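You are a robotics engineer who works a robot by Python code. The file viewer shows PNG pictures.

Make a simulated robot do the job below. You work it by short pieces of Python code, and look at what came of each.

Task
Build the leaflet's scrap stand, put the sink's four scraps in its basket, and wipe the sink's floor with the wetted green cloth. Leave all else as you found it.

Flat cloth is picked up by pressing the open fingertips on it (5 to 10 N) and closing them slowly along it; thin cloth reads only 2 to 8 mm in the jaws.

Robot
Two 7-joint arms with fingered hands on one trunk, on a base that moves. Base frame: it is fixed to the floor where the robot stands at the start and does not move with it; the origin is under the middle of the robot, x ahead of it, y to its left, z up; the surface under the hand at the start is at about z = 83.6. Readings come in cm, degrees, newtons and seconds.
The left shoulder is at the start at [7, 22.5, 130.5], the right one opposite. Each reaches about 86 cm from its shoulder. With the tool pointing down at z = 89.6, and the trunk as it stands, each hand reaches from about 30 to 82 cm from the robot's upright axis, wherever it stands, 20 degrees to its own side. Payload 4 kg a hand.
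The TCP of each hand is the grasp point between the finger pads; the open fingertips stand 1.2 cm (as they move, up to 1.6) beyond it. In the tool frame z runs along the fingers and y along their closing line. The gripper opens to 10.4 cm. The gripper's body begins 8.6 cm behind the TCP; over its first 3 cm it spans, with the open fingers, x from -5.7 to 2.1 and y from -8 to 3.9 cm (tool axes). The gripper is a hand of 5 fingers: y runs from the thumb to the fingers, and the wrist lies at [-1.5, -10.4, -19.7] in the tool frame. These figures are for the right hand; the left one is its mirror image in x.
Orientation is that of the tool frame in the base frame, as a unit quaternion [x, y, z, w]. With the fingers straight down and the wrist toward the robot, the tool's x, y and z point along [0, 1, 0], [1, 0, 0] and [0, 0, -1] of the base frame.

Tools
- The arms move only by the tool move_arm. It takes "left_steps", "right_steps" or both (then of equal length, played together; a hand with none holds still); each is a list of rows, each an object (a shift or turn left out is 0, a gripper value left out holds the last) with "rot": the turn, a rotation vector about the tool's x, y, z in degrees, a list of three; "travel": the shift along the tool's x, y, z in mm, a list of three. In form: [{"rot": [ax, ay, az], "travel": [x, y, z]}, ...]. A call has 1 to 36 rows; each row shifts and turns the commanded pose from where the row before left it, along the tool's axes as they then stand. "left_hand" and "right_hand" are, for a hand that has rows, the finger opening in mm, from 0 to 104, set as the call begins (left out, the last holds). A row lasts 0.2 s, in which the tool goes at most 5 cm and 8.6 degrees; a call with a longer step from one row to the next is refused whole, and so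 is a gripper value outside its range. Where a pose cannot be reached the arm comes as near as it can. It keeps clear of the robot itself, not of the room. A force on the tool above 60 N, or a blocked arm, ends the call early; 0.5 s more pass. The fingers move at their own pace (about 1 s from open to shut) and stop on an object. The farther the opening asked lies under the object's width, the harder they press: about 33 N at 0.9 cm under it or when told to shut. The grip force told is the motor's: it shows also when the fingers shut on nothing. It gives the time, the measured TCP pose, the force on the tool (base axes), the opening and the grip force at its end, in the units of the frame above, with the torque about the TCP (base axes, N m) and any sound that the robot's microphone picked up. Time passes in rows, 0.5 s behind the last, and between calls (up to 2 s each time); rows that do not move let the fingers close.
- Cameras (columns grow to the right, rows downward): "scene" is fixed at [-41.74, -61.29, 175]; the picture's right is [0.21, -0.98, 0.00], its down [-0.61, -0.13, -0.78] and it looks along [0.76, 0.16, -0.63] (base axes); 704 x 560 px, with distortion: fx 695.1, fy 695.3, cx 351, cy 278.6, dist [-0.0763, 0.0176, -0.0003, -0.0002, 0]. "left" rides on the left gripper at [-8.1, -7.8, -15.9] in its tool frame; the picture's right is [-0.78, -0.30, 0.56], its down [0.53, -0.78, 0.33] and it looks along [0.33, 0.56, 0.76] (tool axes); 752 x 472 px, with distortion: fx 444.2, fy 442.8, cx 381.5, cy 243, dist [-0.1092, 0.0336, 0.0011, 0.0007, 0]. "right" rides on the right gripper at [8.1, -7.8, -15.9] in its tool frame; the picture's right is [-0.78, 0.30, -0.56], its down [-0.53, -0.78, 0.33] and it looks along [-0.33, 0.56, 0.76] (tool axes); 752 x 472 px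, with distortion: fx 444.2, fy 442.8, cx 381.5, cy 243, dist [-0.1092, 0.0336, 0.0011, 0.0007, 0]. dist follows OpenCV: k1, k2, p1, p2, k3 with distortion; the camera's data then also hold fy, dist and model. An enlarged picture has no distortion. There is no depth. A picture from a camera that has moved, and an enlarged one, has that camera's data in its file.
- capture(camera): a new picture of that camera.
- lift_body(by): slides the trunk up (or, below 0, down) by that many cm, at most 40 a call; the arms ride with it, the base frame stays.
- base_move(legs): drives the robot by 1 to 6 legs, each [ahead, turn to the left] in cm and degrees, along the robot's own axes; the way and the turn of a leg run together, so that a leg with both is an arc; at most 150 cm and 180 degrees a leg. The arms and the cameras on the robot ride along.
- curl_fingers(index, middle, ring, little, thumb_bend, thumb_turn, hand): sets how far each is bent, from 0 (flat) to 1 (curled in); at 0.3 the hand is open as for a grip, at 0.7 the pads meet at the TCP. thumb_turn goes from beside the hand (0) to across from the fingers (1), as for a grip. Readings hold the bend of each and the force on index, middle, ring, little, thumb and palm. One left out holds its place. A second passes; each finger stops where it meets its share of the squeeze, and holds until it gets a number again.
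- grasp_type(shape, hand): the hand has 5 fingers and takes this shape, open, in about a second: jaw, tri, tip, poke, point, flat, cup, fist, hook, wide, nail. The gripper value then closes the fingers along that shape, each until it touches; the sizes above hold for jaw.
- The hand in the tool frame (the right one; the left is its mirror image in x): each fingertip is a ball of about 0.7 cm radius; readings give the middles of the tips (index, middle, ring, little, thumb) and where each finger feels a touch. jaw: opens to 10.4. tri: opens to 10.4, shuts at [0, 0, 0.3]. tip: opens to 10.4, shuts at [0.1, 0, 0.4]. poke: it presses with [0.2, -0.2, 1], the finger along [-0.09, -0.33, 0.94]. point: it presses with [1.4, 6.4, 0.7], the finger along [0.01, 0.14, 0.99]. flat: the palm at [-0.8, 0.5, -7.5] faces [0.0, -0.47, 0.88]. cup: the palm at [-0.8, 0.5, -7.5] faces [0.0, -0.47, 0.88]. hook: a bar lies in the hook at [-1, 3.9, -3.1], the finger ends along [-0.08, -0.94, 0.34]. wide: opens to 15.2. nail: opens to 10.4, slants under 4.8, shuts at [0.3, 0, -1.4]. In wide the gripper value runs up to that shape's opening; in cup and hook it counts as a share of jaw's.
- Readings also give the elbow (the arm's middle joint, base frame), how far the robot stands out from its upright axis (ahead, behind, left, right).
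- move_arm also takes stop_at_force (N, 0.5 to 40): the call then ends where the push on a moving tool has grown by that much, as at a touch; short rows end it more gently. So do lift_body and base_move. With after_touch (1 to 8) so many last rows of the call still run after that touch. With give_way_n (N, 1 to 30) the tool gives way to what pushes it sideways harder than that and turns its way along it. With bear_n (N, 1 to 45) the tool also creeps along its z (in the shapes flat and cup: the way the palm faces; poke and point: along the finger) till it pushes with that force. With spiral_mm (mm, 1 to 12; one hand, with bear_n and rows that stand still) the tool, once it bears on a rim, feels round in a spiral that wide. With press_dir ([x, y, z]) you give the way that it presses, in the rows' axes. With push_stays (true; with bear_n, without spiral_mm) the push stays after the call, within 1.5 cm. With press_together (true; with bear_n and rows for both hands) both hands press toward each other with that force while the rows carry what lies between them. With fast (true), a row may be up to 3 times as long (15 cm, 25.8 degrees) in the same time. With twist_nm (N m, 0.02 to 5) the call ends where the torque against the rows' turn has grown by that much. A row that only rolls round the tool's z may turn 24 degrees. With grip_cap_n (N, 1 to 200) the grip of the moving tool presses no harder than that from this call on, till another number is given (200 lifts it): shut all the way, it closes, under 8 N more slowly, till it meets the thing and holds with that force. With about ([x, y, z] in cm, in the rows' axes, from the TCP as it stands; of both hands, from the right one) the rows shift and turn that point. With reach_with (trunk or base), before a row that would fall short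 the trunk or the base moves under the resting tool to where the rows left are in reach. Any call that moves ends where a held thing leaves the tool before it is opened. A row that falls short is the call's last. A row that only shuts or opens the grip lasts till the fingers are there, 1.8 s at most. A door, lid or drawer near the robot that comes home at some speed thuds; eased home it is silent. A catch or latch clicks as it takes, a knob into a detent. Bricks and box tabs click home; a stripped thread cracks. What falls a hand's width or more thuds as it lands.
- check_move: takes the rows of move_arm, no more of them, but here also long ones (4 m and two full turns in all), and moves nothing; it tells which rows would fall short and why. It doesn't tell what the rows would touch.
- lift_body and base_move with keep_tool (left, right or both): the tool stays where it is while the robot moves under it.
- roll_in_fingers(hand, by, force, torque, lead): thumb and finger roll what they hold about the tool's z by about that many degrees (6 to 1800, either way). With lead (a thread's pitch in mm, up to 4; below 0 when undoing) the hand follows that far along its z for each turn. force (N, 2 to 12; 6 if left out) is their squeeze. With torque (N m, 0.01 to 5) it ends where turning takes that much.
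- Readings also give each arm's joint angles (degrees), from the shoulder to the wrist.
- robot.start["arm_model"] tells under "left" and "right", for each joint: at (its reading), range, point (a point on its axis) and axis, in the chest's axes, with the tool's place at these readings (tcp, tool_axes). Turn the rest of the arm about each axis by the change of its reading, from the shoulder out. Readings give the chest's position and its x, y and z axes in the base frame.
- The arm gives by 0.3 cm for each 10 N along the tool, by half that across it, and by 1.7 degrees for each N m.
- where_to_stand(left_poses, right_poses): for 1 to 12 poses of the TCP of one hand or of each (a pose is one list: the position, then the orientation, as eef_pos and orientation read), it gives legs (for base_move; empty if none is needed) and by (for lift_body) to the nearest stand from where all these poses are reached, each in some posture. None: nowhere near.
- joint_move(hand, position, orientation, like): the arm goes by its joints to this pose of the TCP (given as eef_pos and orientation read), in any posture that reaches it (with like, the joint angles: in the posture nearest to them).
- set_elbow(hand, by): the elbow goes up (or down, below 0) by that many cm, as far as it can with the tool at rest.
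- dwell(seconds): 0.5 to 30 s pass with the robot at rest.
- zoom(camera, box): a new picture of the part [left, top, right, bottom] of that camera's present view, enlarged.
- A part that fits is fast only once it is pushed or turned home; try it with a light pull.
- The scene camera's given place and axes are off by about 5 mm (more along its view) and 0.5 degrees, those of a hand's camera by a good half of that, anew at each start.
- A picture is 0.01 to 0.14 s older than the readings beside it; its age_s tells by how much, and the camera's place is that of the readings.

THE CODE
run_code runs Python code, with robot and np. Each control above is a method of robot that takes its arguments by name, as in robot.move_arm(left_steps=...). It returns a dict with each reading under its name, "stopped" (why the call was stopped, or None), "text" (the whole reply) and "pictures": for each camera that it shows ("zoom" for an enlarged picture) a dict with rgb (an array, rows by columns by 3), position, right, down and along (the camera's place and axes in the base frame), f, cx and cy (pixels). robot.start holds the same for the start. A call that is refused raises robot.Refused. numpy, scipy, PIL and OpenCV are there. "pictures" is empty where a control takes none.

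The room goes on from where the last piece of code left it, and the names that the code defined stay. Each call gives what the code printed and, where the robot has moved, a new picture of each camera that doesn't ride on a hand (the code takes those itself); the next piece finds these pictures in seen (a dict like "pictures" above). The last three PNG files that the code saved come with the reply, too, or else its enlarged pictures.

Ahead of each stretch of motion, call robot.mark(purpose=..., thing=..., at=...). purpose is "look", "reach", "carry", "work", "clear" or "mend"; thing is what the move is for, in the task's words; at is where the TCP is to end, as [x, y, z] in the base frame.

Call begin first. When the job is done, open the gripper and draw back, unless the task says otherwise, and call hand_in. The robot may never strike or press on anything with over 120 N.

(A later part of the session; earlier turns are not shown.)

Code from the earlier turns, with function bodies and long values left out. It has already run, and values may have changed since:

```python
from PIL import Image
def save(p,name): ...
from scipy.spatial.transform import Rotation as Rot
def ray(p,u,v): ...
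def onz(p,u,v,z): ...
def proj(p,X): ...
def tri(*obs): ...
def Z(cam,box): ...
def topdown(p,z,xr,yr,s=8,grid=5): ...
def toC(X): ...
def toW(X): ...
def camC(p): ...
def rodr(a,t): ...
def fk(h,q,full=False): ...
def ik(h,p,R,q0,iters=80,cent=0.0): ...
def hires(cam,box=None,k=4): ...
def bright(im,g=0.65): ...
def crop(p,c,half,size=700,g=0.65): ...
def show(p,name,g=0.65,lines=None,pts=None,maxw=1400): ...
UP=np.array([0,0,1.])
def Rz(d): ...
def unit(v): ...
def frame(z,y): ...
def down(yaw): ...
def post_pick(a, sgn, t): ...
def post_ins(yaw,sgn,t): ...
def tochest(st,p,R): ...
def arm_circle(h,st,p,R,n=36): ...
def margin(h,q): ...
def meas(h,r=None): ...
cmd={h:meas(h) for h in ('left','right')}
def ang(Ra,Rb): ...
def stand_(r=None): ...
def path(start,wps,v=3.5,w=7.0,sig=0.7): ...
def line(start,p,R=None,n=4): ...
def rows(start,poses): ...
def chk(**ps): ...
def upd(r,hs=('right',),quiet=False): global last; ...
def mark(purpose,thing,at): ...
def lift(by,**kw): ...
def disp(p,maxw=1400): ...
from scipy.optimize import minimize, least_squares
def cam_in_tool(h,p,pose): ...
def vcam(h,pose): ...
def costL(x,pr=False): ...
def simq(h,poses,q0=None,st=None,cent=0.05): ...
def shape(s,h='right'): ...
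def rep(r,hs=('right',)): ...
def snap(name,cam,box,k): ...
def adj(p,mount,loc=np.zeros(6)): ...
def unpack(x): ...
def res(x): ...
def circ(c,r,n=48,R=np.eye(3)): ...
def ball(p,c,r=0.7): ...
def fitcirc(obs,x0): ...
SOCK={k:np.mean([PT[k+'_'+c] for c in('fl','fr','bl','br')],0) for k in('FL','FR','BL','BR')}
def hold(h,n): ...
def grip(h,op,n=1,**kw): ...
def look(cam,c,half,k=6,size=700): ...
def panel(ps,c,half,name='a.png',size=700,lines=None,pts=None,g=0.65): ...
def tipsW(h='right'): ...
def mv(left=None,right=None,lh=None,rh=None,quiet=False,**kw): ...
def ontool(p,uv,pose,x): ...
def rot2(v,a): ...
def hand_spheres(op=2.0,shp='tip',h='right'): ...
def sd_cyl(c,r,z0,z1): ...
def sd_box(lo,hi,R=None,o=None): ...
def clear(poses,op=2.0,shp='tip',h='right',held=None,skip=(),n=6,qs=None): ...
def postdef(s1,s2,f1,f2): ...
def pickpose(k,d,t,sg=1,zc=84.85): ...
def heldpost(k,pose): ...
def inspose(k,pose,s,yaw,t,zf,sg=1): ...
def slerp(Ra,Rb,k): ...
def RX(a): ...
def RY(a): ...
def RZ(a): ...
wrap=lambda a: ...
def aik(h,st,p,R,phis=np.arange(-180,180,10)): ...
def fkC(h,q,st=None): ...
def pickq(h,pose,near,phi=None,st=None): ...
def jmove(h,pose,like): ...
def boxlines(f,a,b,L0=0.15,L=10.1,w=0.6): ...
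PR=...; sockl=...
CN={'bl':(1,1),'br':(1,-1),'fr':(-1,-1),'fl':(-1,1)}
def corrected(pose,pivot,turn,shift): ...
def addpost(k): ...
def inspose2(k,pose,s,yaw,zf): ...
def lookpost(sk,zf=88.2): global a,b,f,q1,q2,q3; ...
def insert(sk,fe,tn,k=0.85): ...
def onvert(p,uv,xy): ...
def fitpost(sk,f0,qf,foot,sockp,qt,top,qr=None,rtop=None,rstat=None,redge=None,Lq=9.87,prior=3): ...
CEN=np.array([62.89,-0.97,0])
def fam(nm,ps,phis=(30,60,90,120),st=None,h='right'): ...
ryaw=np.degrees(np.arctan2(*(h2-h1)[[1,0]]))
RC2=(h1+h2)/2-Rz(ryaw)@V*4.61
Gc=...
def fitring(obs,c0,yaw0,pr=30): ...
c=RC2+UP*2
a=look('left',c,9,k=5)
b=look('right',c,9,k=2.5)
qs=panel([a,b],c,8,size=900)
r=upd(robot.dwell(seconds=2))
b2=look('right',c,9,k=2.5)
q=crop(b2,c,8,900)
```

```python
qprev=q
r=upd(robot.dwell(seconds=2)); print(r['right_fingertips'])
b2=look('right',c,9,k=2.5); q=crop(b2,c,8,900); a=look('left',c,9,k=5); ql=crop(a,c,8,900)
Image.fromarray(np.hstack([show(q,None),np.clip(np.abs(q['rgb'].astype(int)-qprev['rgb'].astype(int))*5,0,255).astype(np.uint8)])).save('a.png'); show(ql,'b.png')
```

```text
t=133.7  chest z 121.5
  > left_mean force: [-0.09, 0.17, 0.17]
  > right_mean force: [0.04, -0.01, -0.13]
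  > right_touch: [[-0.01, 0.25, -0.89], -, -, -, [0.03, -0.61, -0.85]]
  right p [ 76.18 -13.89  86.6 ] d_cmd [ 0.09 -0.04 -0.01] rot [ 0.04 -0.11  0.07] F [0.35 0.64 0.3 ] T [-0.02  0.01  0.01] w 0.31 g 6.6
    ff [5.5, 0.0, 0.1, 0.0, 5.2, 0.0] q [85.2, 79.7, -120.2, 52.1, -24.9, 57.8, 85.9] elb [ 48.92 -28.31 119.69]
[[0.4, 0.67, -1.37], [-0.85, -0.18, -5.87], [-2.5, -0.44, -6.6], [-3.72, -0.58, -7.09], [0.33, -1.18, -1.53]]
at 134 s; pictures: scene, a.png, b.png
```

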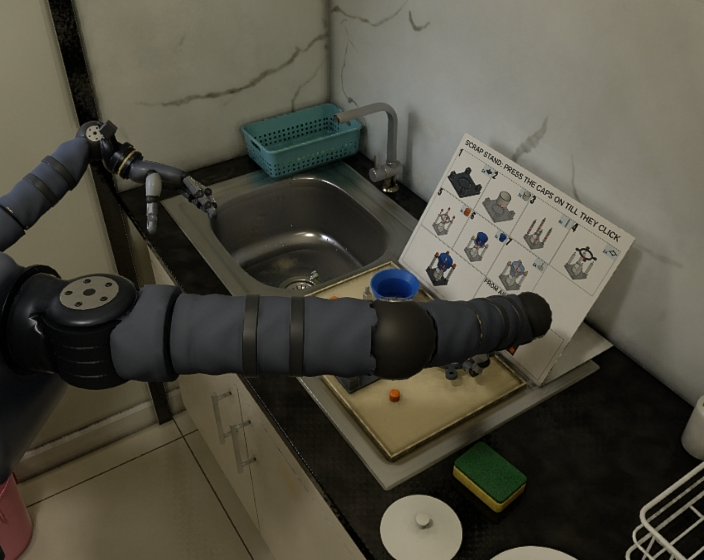

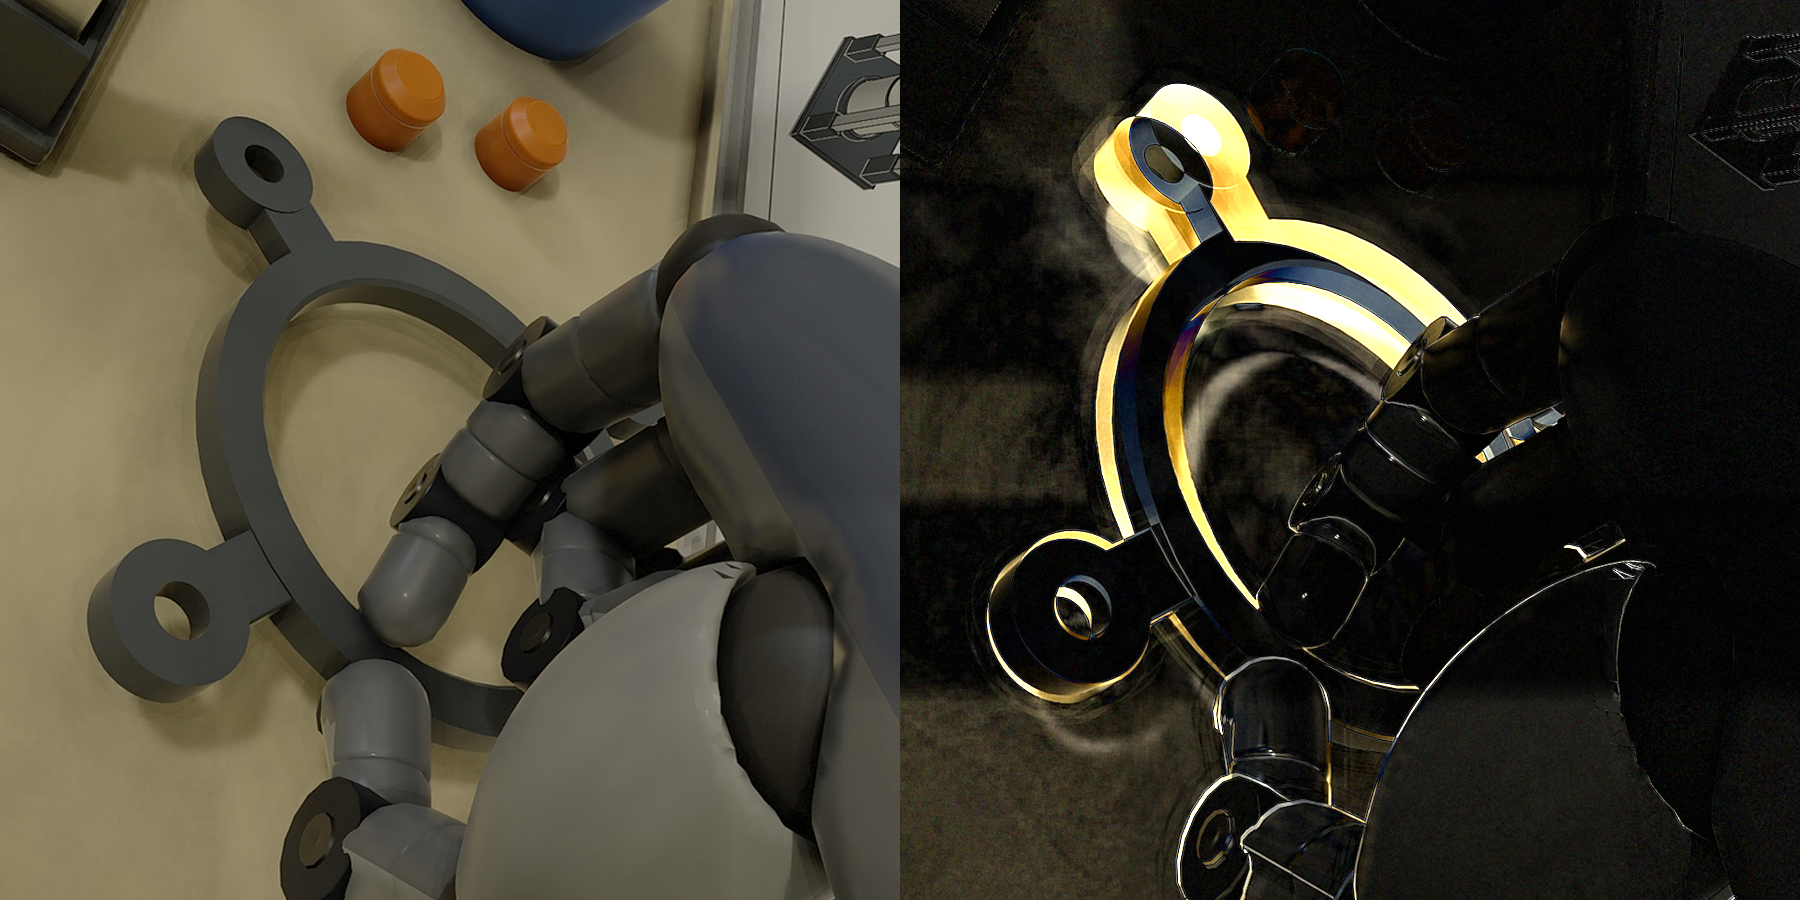

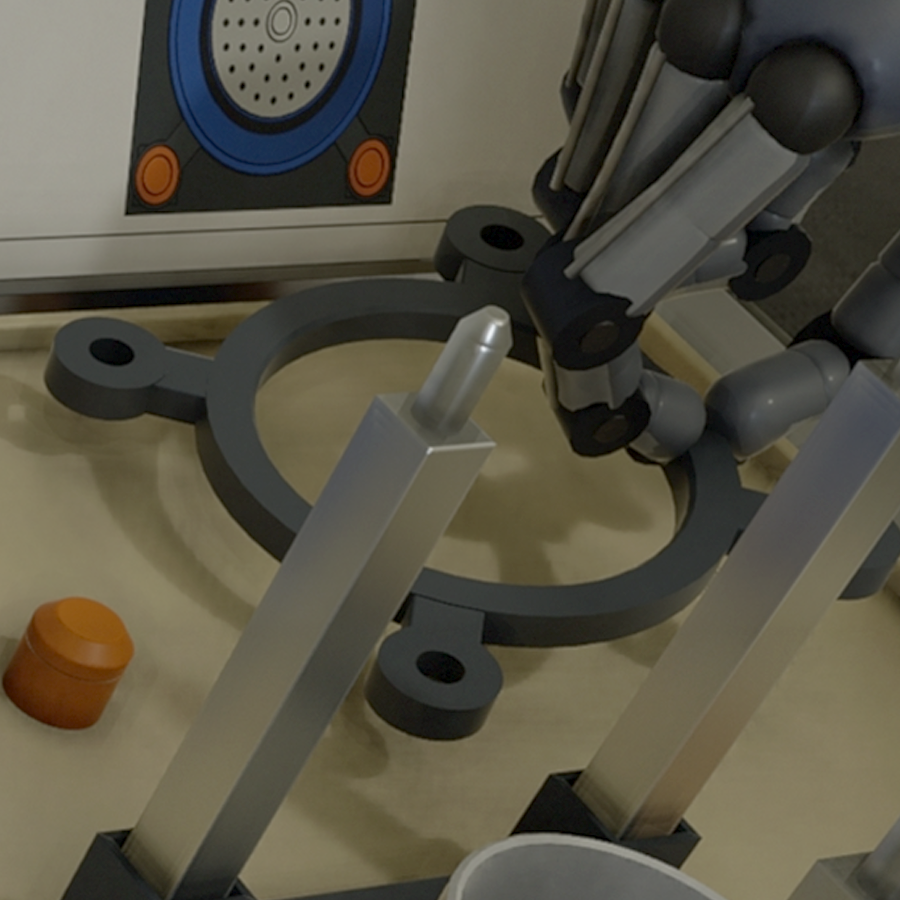

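```python
rc,rR=fitring([(ql,1,(440,666)),(ql,2,(112,351)),(ql,3,(502,237)),(q,1,(263,163)),(q,4,(182,610))],RC2,ryaw)
qprev=q
r=upd(robot.dwell(seconds=2)); print(r['right_fingertips'])
b2=look('right',c,9,k=2.5); q=crop(b2,c,8,900)
Image.fromarray(np.hstack([show(q,None),np.clip(np.abs(q['rgb'].astype(int)-qprev['rgb'].astype(int))*5,0,255).astype(np.uint8)])).save('a.png')
```

```text
ring centre [76.78 -9.87 86.93] turn [-9.26  0.16 -2.22] rms 0.44
t=135.7  chest z 121.5
  > left_mean force: [0.17, 0.03, -0.3]
  > right_mean force: [0.05, -0.05, -0.21]
  > right_touch: [[0.13, 0.15, -0.76], -, -, -, [-0.04, -0.66, -0.84]]
  right p [ 76.18 -13.89  86.6 ] d_cmd [ 0.09 -0.04 -0.01] rot [ 0.04 -0.11  0.07] F [-0.35 -0.35 -0.2 ] T [-0.01 -0.03  0.01] w 0.22 g 12.8
    ff [9.8, 0.1, 0.0, 0.0, 9.3, 0.0] q [85.2, 79.7, -120.2, 52.1, -24.9, 57.8, 85.9] elb [ 48.92 -28.31 119.69]
[[0.39, 0.76, -1.26], [-0.85, -0.18, -5.87], [-2.5, -0.44, -6.6], [-3.72, -0.58, -7.09], [0.33, -1.15, -1.4]]
at 136 s; pictures: scene, a.png
```

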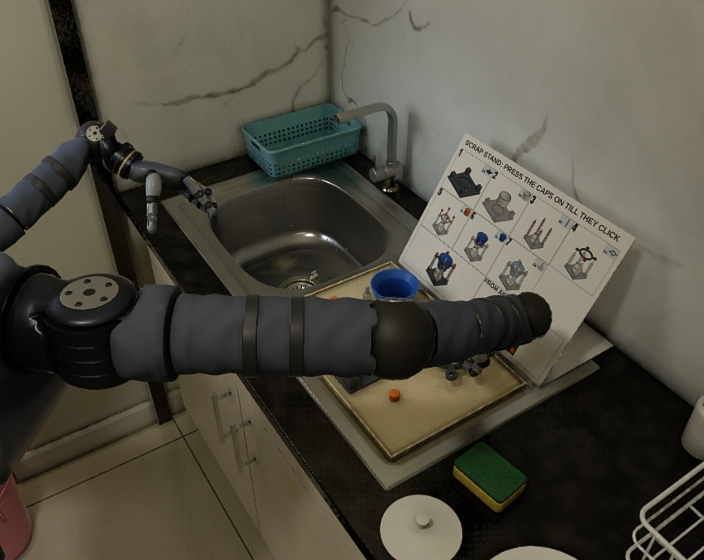

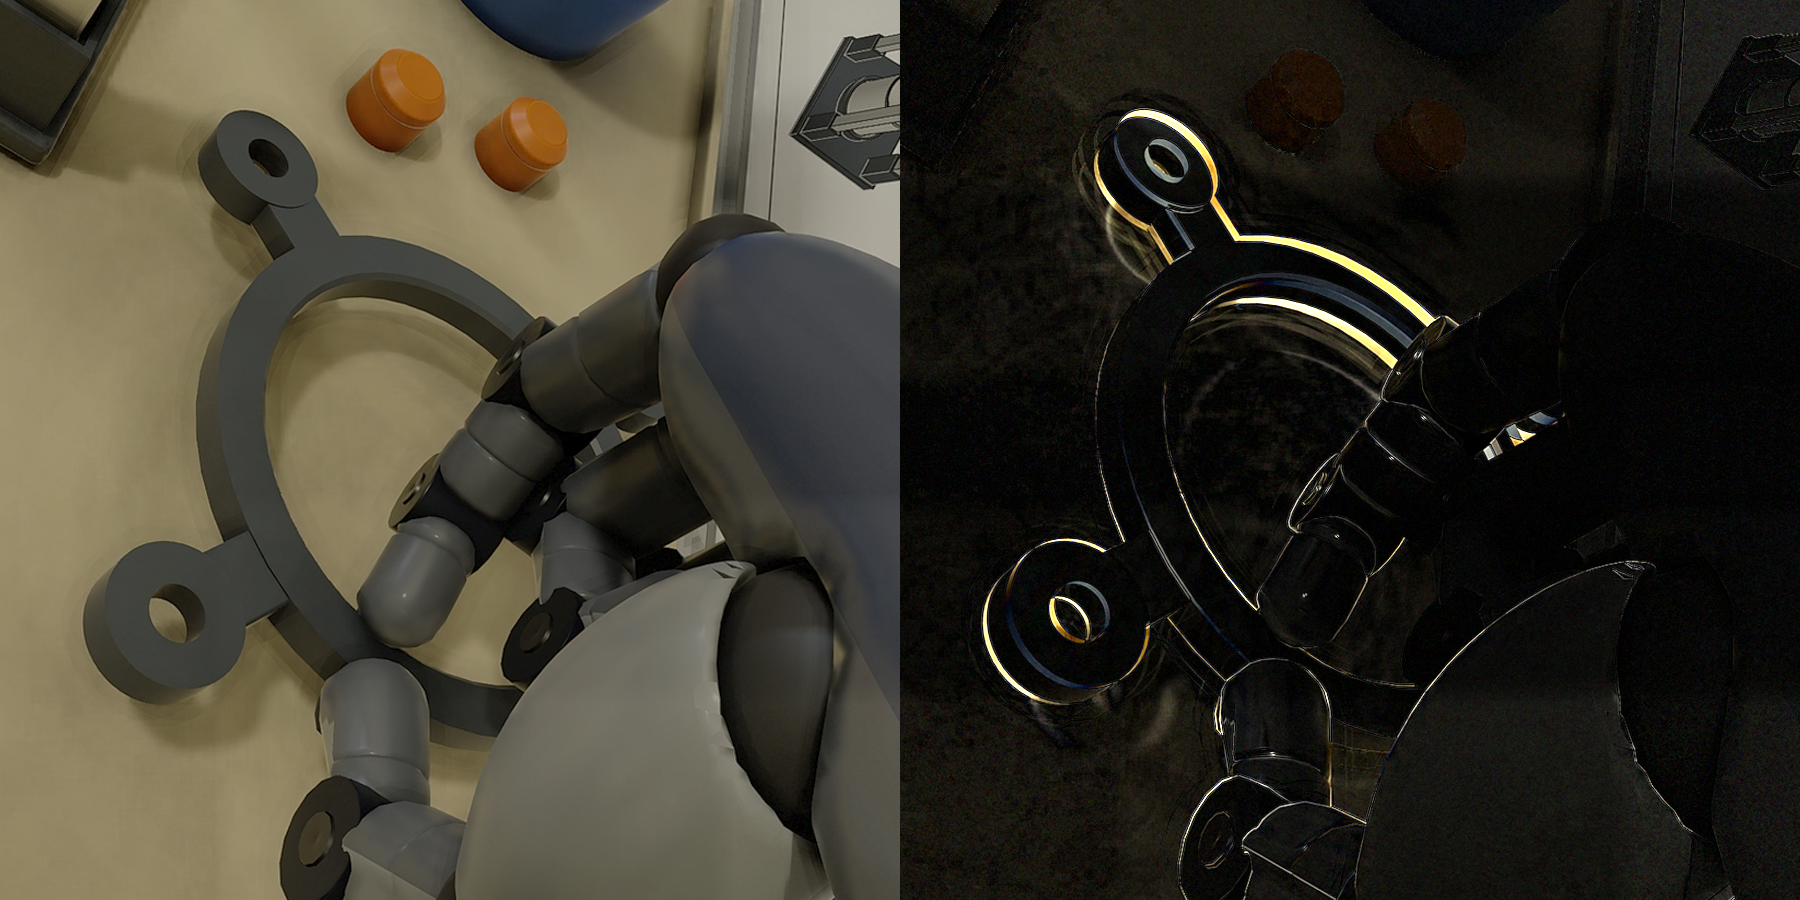

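```python
a=look('left',CEN+UP*95.5,8.5)
qp={k:crop(a,SOCK[k]*[1,1,0]+UP*95.6,1.6,480) for k in ('FL','BL','BR','FR')}
Image.fromarray(np.hstack([show(qp[k],None,g=0.5,lines=[sockl(k,0.59,94.8),circ([*SOCK[k][:2],96.5],0.18),circ([*SOCK[k][:2],96.1],0.33)]) for k in qp])).save('a.png')
rc,rR=fitring([(ql,1,(440,666)),(ql,2,(112,351)),(ql,3,(502,237)),(q,1,(266,157)),(q,4,(177,613))],RC2,ryaw)
c0=cmd['right']; T=Rz(-0.47)@rR.T; T=Rot.from_euler('x',-1.5,degrees=True).as_matrix()@T
H=(CEN+UP*98.0+T@(c0[0]-rc),T@c0[1]); print(H)
ringpts=(np.vstack([circ(rc-UP*0.37,4.3,24,rR),[rc-UP*0.37+rR@np.array([x,y,0])*4.61+rR@np.array([dx,dy,0])*0.75 for x in(-1,1) for y in(-1,1) for dx,dy in((1,0),(-1,0),(0,1),(0,-1))]])-c0[0])@c0[1]
pc=path(c0,[(c0[0]+[0,0,11.8],slerp(c0[1],H[1],0.7)),(H[0]+UP*1.2,H[1]),(H[0],H[1],0.3)],v=3)
qs=simq('right',pc,cent=0.02); print(len(pc),qs[::3].round()); print(clear(pc,1.0,held=(ringpts,0.45),skip=('ring',),qs=qs)); print(chk(right=pc+[(H[0]-UP*2.4,H[1])])['text'][:200])
```

```text
ring centre [76.75 -9.85 86.93] turn [-8.57  0.01 -2.17] rms 1.17
(array([61.92, -4.85, 97.19]), array([[-0.98,  0.18,  0.01],
       [ 0.18,  0.98,  0.12],
       [ 0.01,  0.12, -0.99]]))
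14 [[  82.   80. -115.   53.  -28.   58.   88.    0.]
 [  82.   87.  -99.   59.  -40.   64.   99.    0.]
 [  79.   96.  -89.   76.  -47.   60.  111.    0.]
 [  70.  103.  -83.   99.  -51.   47.  123.    0.]
 [  61.  105.  -78.  107.  -51.   39.  125.    0.]]
[('postFL', (0.36, 'held', 13)), ('postBL', (0.37, 'held', 13)), ('postBR', (0.6, 'held', 13)), ('postFR', (0.6, 'held', 13)), ('counter', (1.63, 'held', 0)), ('sBR', (2.26, 'held', 0))]
every row is in reach
right fingertips at the last pose, as now bent (base frame): [[40.6, -46.6, 96.1], [40.1, -48.5, 100.4], [40.9, -50.1, 101.2], [41.3, -51.1, 101.6], [39.1, -47.7, 95.9]]
at 136 s; pictures: scene, a.png
```

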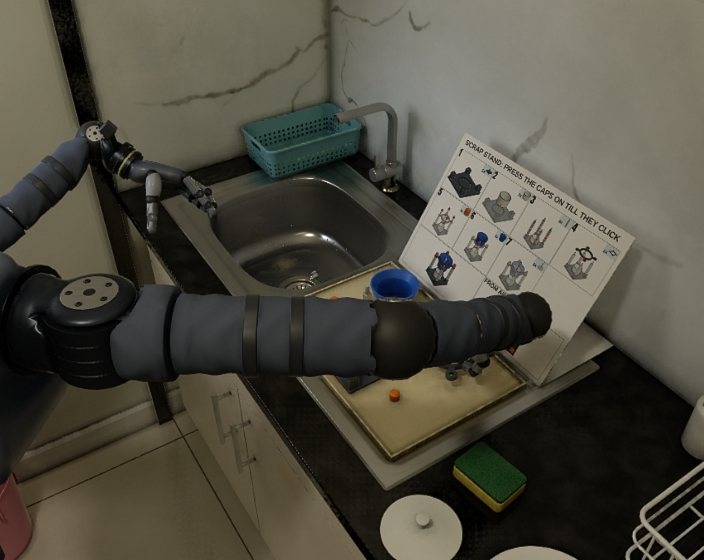

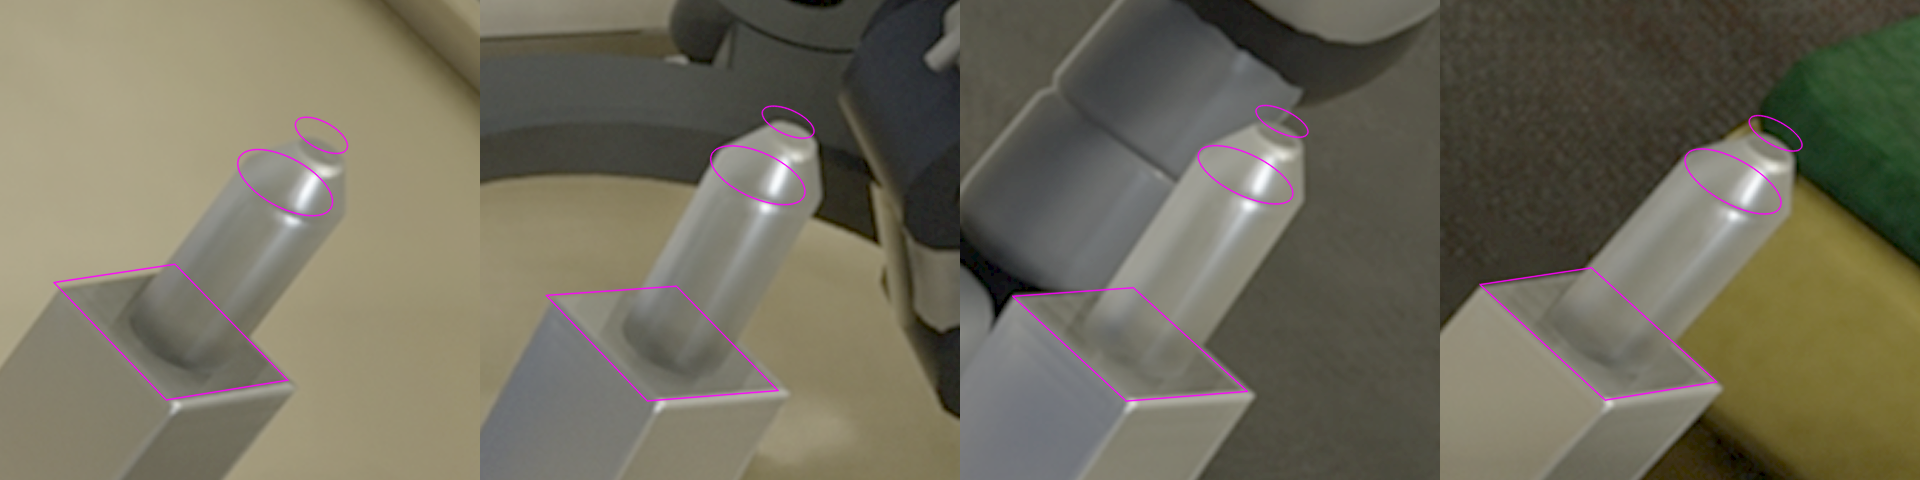

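```python
mark('carry','scrap stand: ring',H[0]-UP*2.4)
r=mv(right=pc,grip_cap_n=11); print(r['right_fingertips'])
c=CEN+UP*96.8; a=look('left',c,9); b=look('right',c,9,k=3)
ql=crop(a,c,8,1400); q=crop(b,c,9,1400)
pins=[[*SOCK[k][:2],96.4] for k in SOCK]
show(ql,'a.png',g=0.5,pts=pins); show(q,'b.png',g=0.5,pts=pins,lines=[sockl(k,0.59,94.8) for k in SOCK])
```

```text
t=138.8  chest z 121.7
  > right_touch: [[-0.04, 0.27, -0.79], -, -, -, [-0.07, -0.62, -0.77]]
  > right joints allow a turn about the tool's z of: [20.0, -330.0]
  right p [61.86 -4.68 97.09] d_cmd [-0.06  0.17 -0.1 ] rot [-0.15 -0.03  0.08] F [-0.57 -0.42  1.  ] T [0.01 0.01 0.04] w 0.21 g 10.8
    ff [9.7, 0.0, 0.0, 0.0, 9.5, 0.0] q [100.7, 105.9, -109.2, 107.0, -64.6, 47.8, 133.6] elb [ 38.6  -38.66 119.42]
[[0.39, 0.76, -1.26], [-0.85, -0.18, -5.87], [-2.5, -0.44, -6.6], [-3.72, -0.58, -7.09], [0.33, -1.15, -1.4]]
at 139 s; pictures: scene, a.png, b.png
```

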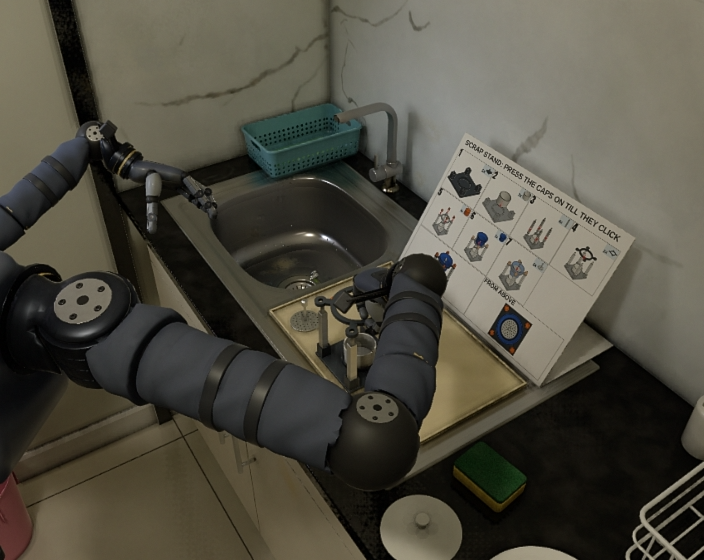

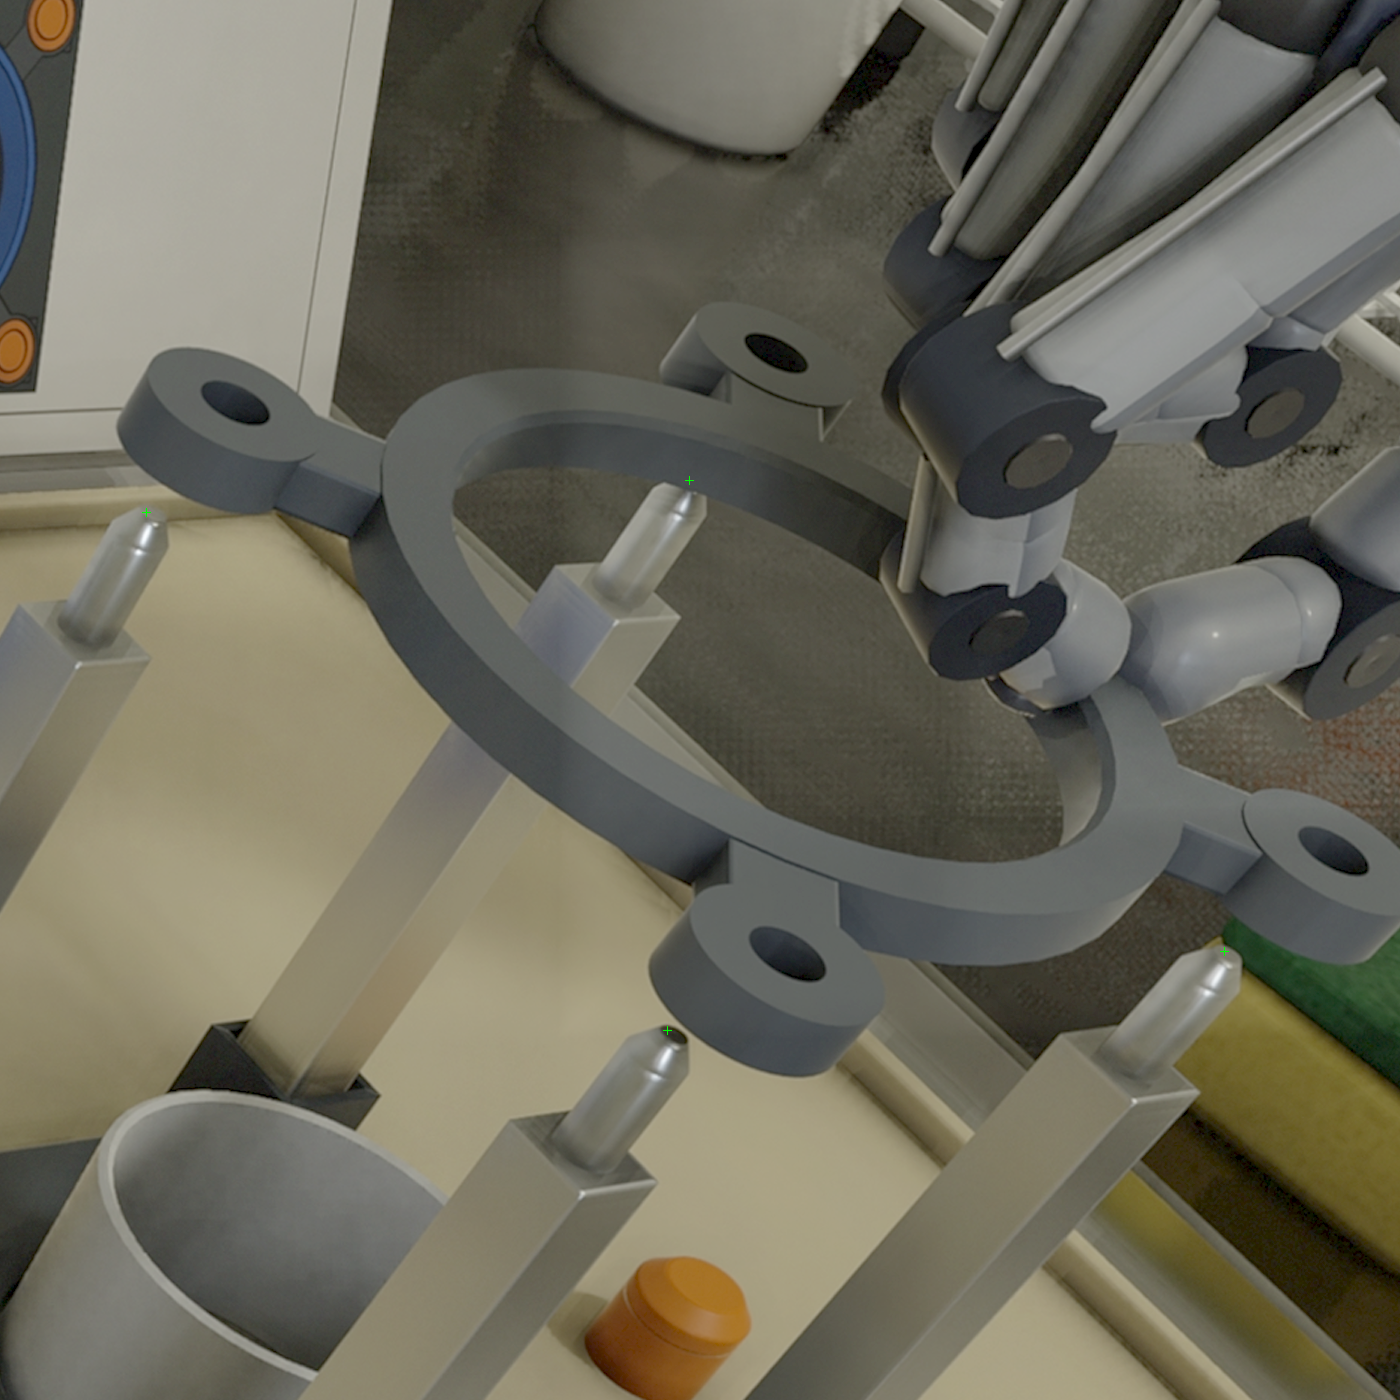

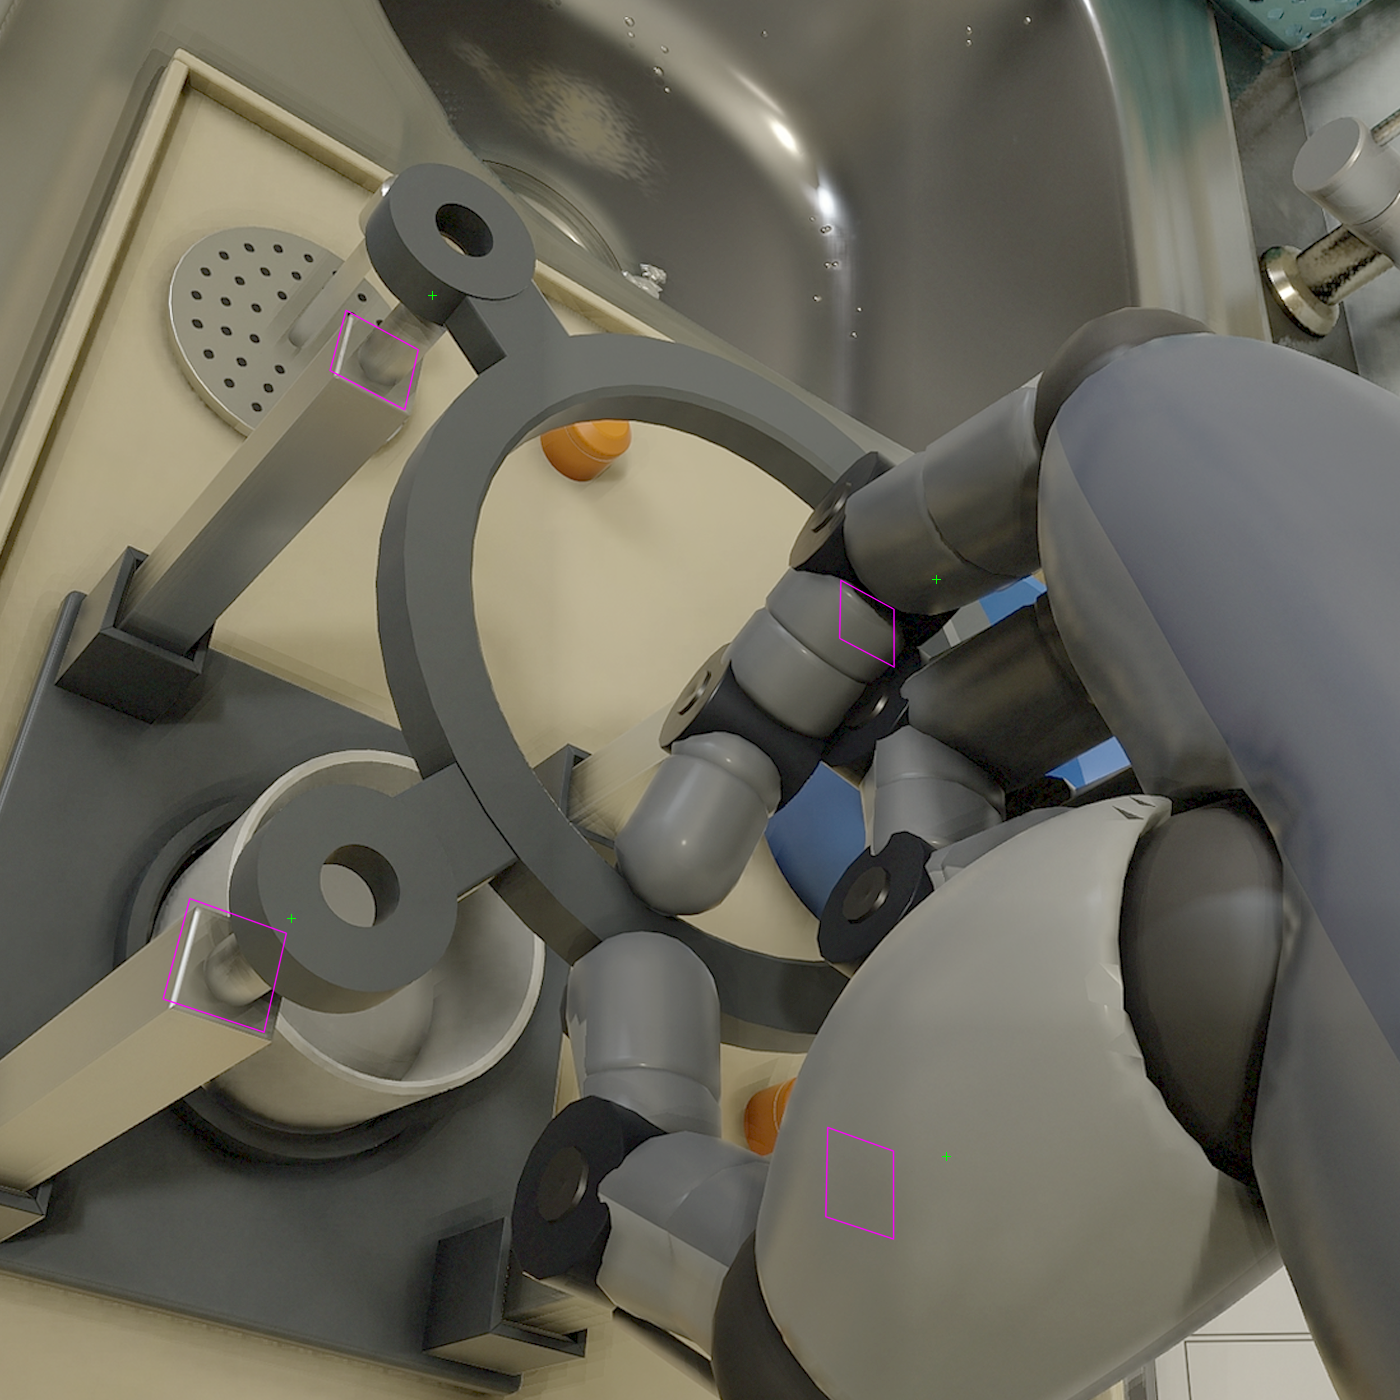

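```python
def shc(k,cn,z=94.8,w=0.59): return SOCK[k]*[1,1,0]+UP*z+PR@np.array([*CN[cn],0])*w
def recam(p,stat,sp=0.15,sa=0.15):
    s=least_squares(lambda x:np.r_[np.concatenate([(proj(adj(p,x),X_)[0]-uv)/2 for X_,uv in stat]),x[:3]/sp,x[3:]/sa],np.zeros(6))
    print('recam',s.x,'res',(s.fun[:-6]*2).round(1)); return adj(p,s.x)
ql2=recam(ql,[(shc('FL','fl'),(582,1194)),(shc('BL','fl'),(80,663)),(shc('BR','fl'),(618,624)),(shc('FR','fl'),(1135,1103))])
q2_=recam(q,[(shc('FL','fl'),(350,315)),(shc('FL','fr'),(334,373)),(shc('FL','br'),(408,413)),(shc('FR','fl'),(198,908)),(shc('FR','fr'),(172,1006)),(shc('FR','br'),(273,1040)),(shc('FL','fl',87,.915),(130,547)),(shc('FL','fr',87,.915),(107,627)),(shc('FL','br',87,.915),(197,672))])
rc,rR=fitring([(ql2,1,(788,953)),(ql2,2,(236,402)),(ql2,3,(776,353)),(ql2,4,(1333,851)),(q2_,1,(464,230)),(q2_,4,(360,886))],CEN+UP*98,-0.47)
for k,hh in (('FL',(-1,1)),('BL',(1,1)),('BR',(1,-1)),('FR',(-1,-1))): print(k,rc+rR@np.array([hh[0]*4.61,hh[1]*4.61,-0.75])-[*SOCK[k][:2],96.4])
```

```text
recam [-0.13 -0.01 -0.07 -0.04  0.05 -0.11] res [-0.4 -1.1 -1.9  1.5  0.7 -0.4  1.3  0.1]
recam [-0.05 -0.12  0.01 -0.16 -0.1   0.12] res [ 1.3 -0.7  1.6  1.8  2.2  0.7 -0.3 -2.5 -0.5  0.3 -0.8 -1.1 -1.4 -2.1 -6.7  3.6  4.2  0.8]
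ring centre [62.66 -0.9  98.01] turn [-0.75 -2.28  2.16] rms 0.50
FL [-0.36 -0.12  0.62]
BL [-0.39  0.23  0.99]
BR [-0.02  0.24  1.11]
FR [-0.01 -0.1   0.74]
at 139 s; pictures: none, as the robot has not moved
```

```python
c1=corrected(cmd['right'],rc,np.array([-0.3,-2.28,2.16]),CEN+UP*97.45-rc)
p=line(cmd['right'],*c1,n=3); p+=line(p[-1],c1[0]-UP*1.95,n=8)
r=mv(right=p,stop_at_force=3); print('ring top z',97.45+cmd['right'][0][2]-c1[0][2],r['right_fingertips'])
c=CEN+UP*95.5; a=look('left',c,9); ql=crop(a,c,8.5,1200); show(ql,'a.png',g=0.5)
```

```text
t=141.3  chest z 121.7
  > right_touch: [[0.03, 0.21, -0.81], -, -, -, [-0.02, -0.54, -0.8]]
  > right joints allow a turn about the tool's z of: [20.0, -330.0]
  right p [62.08 -4.9  94.52] d_cmd [ 0.11 -0.02 -0.17] rot [-0.16 -0.39 -0.1 ] F [ 0.21 -0.21 -0.3 ] T [-0.04  0.04 -0.02] w 0.22 g 10.6
    ff [9.9, 0.0, 0.0, 0.1, 9.6, 0.1] q [98.8, 104.6, -112.5, 105.0, -62.3, 43.6, 132.4] elb [ 39.26 -38.24 120.28]
ring top z 95.49999999999999 [[0.39, 0.76, -1.26], [-0.85, -0.18, -5.87], [-2.5, -0.44, -6.6], [-3.72, -0.58, -7.09], [0.33, -1.15, -1.4]]
at 141 s; pictures: scene, a.png
```

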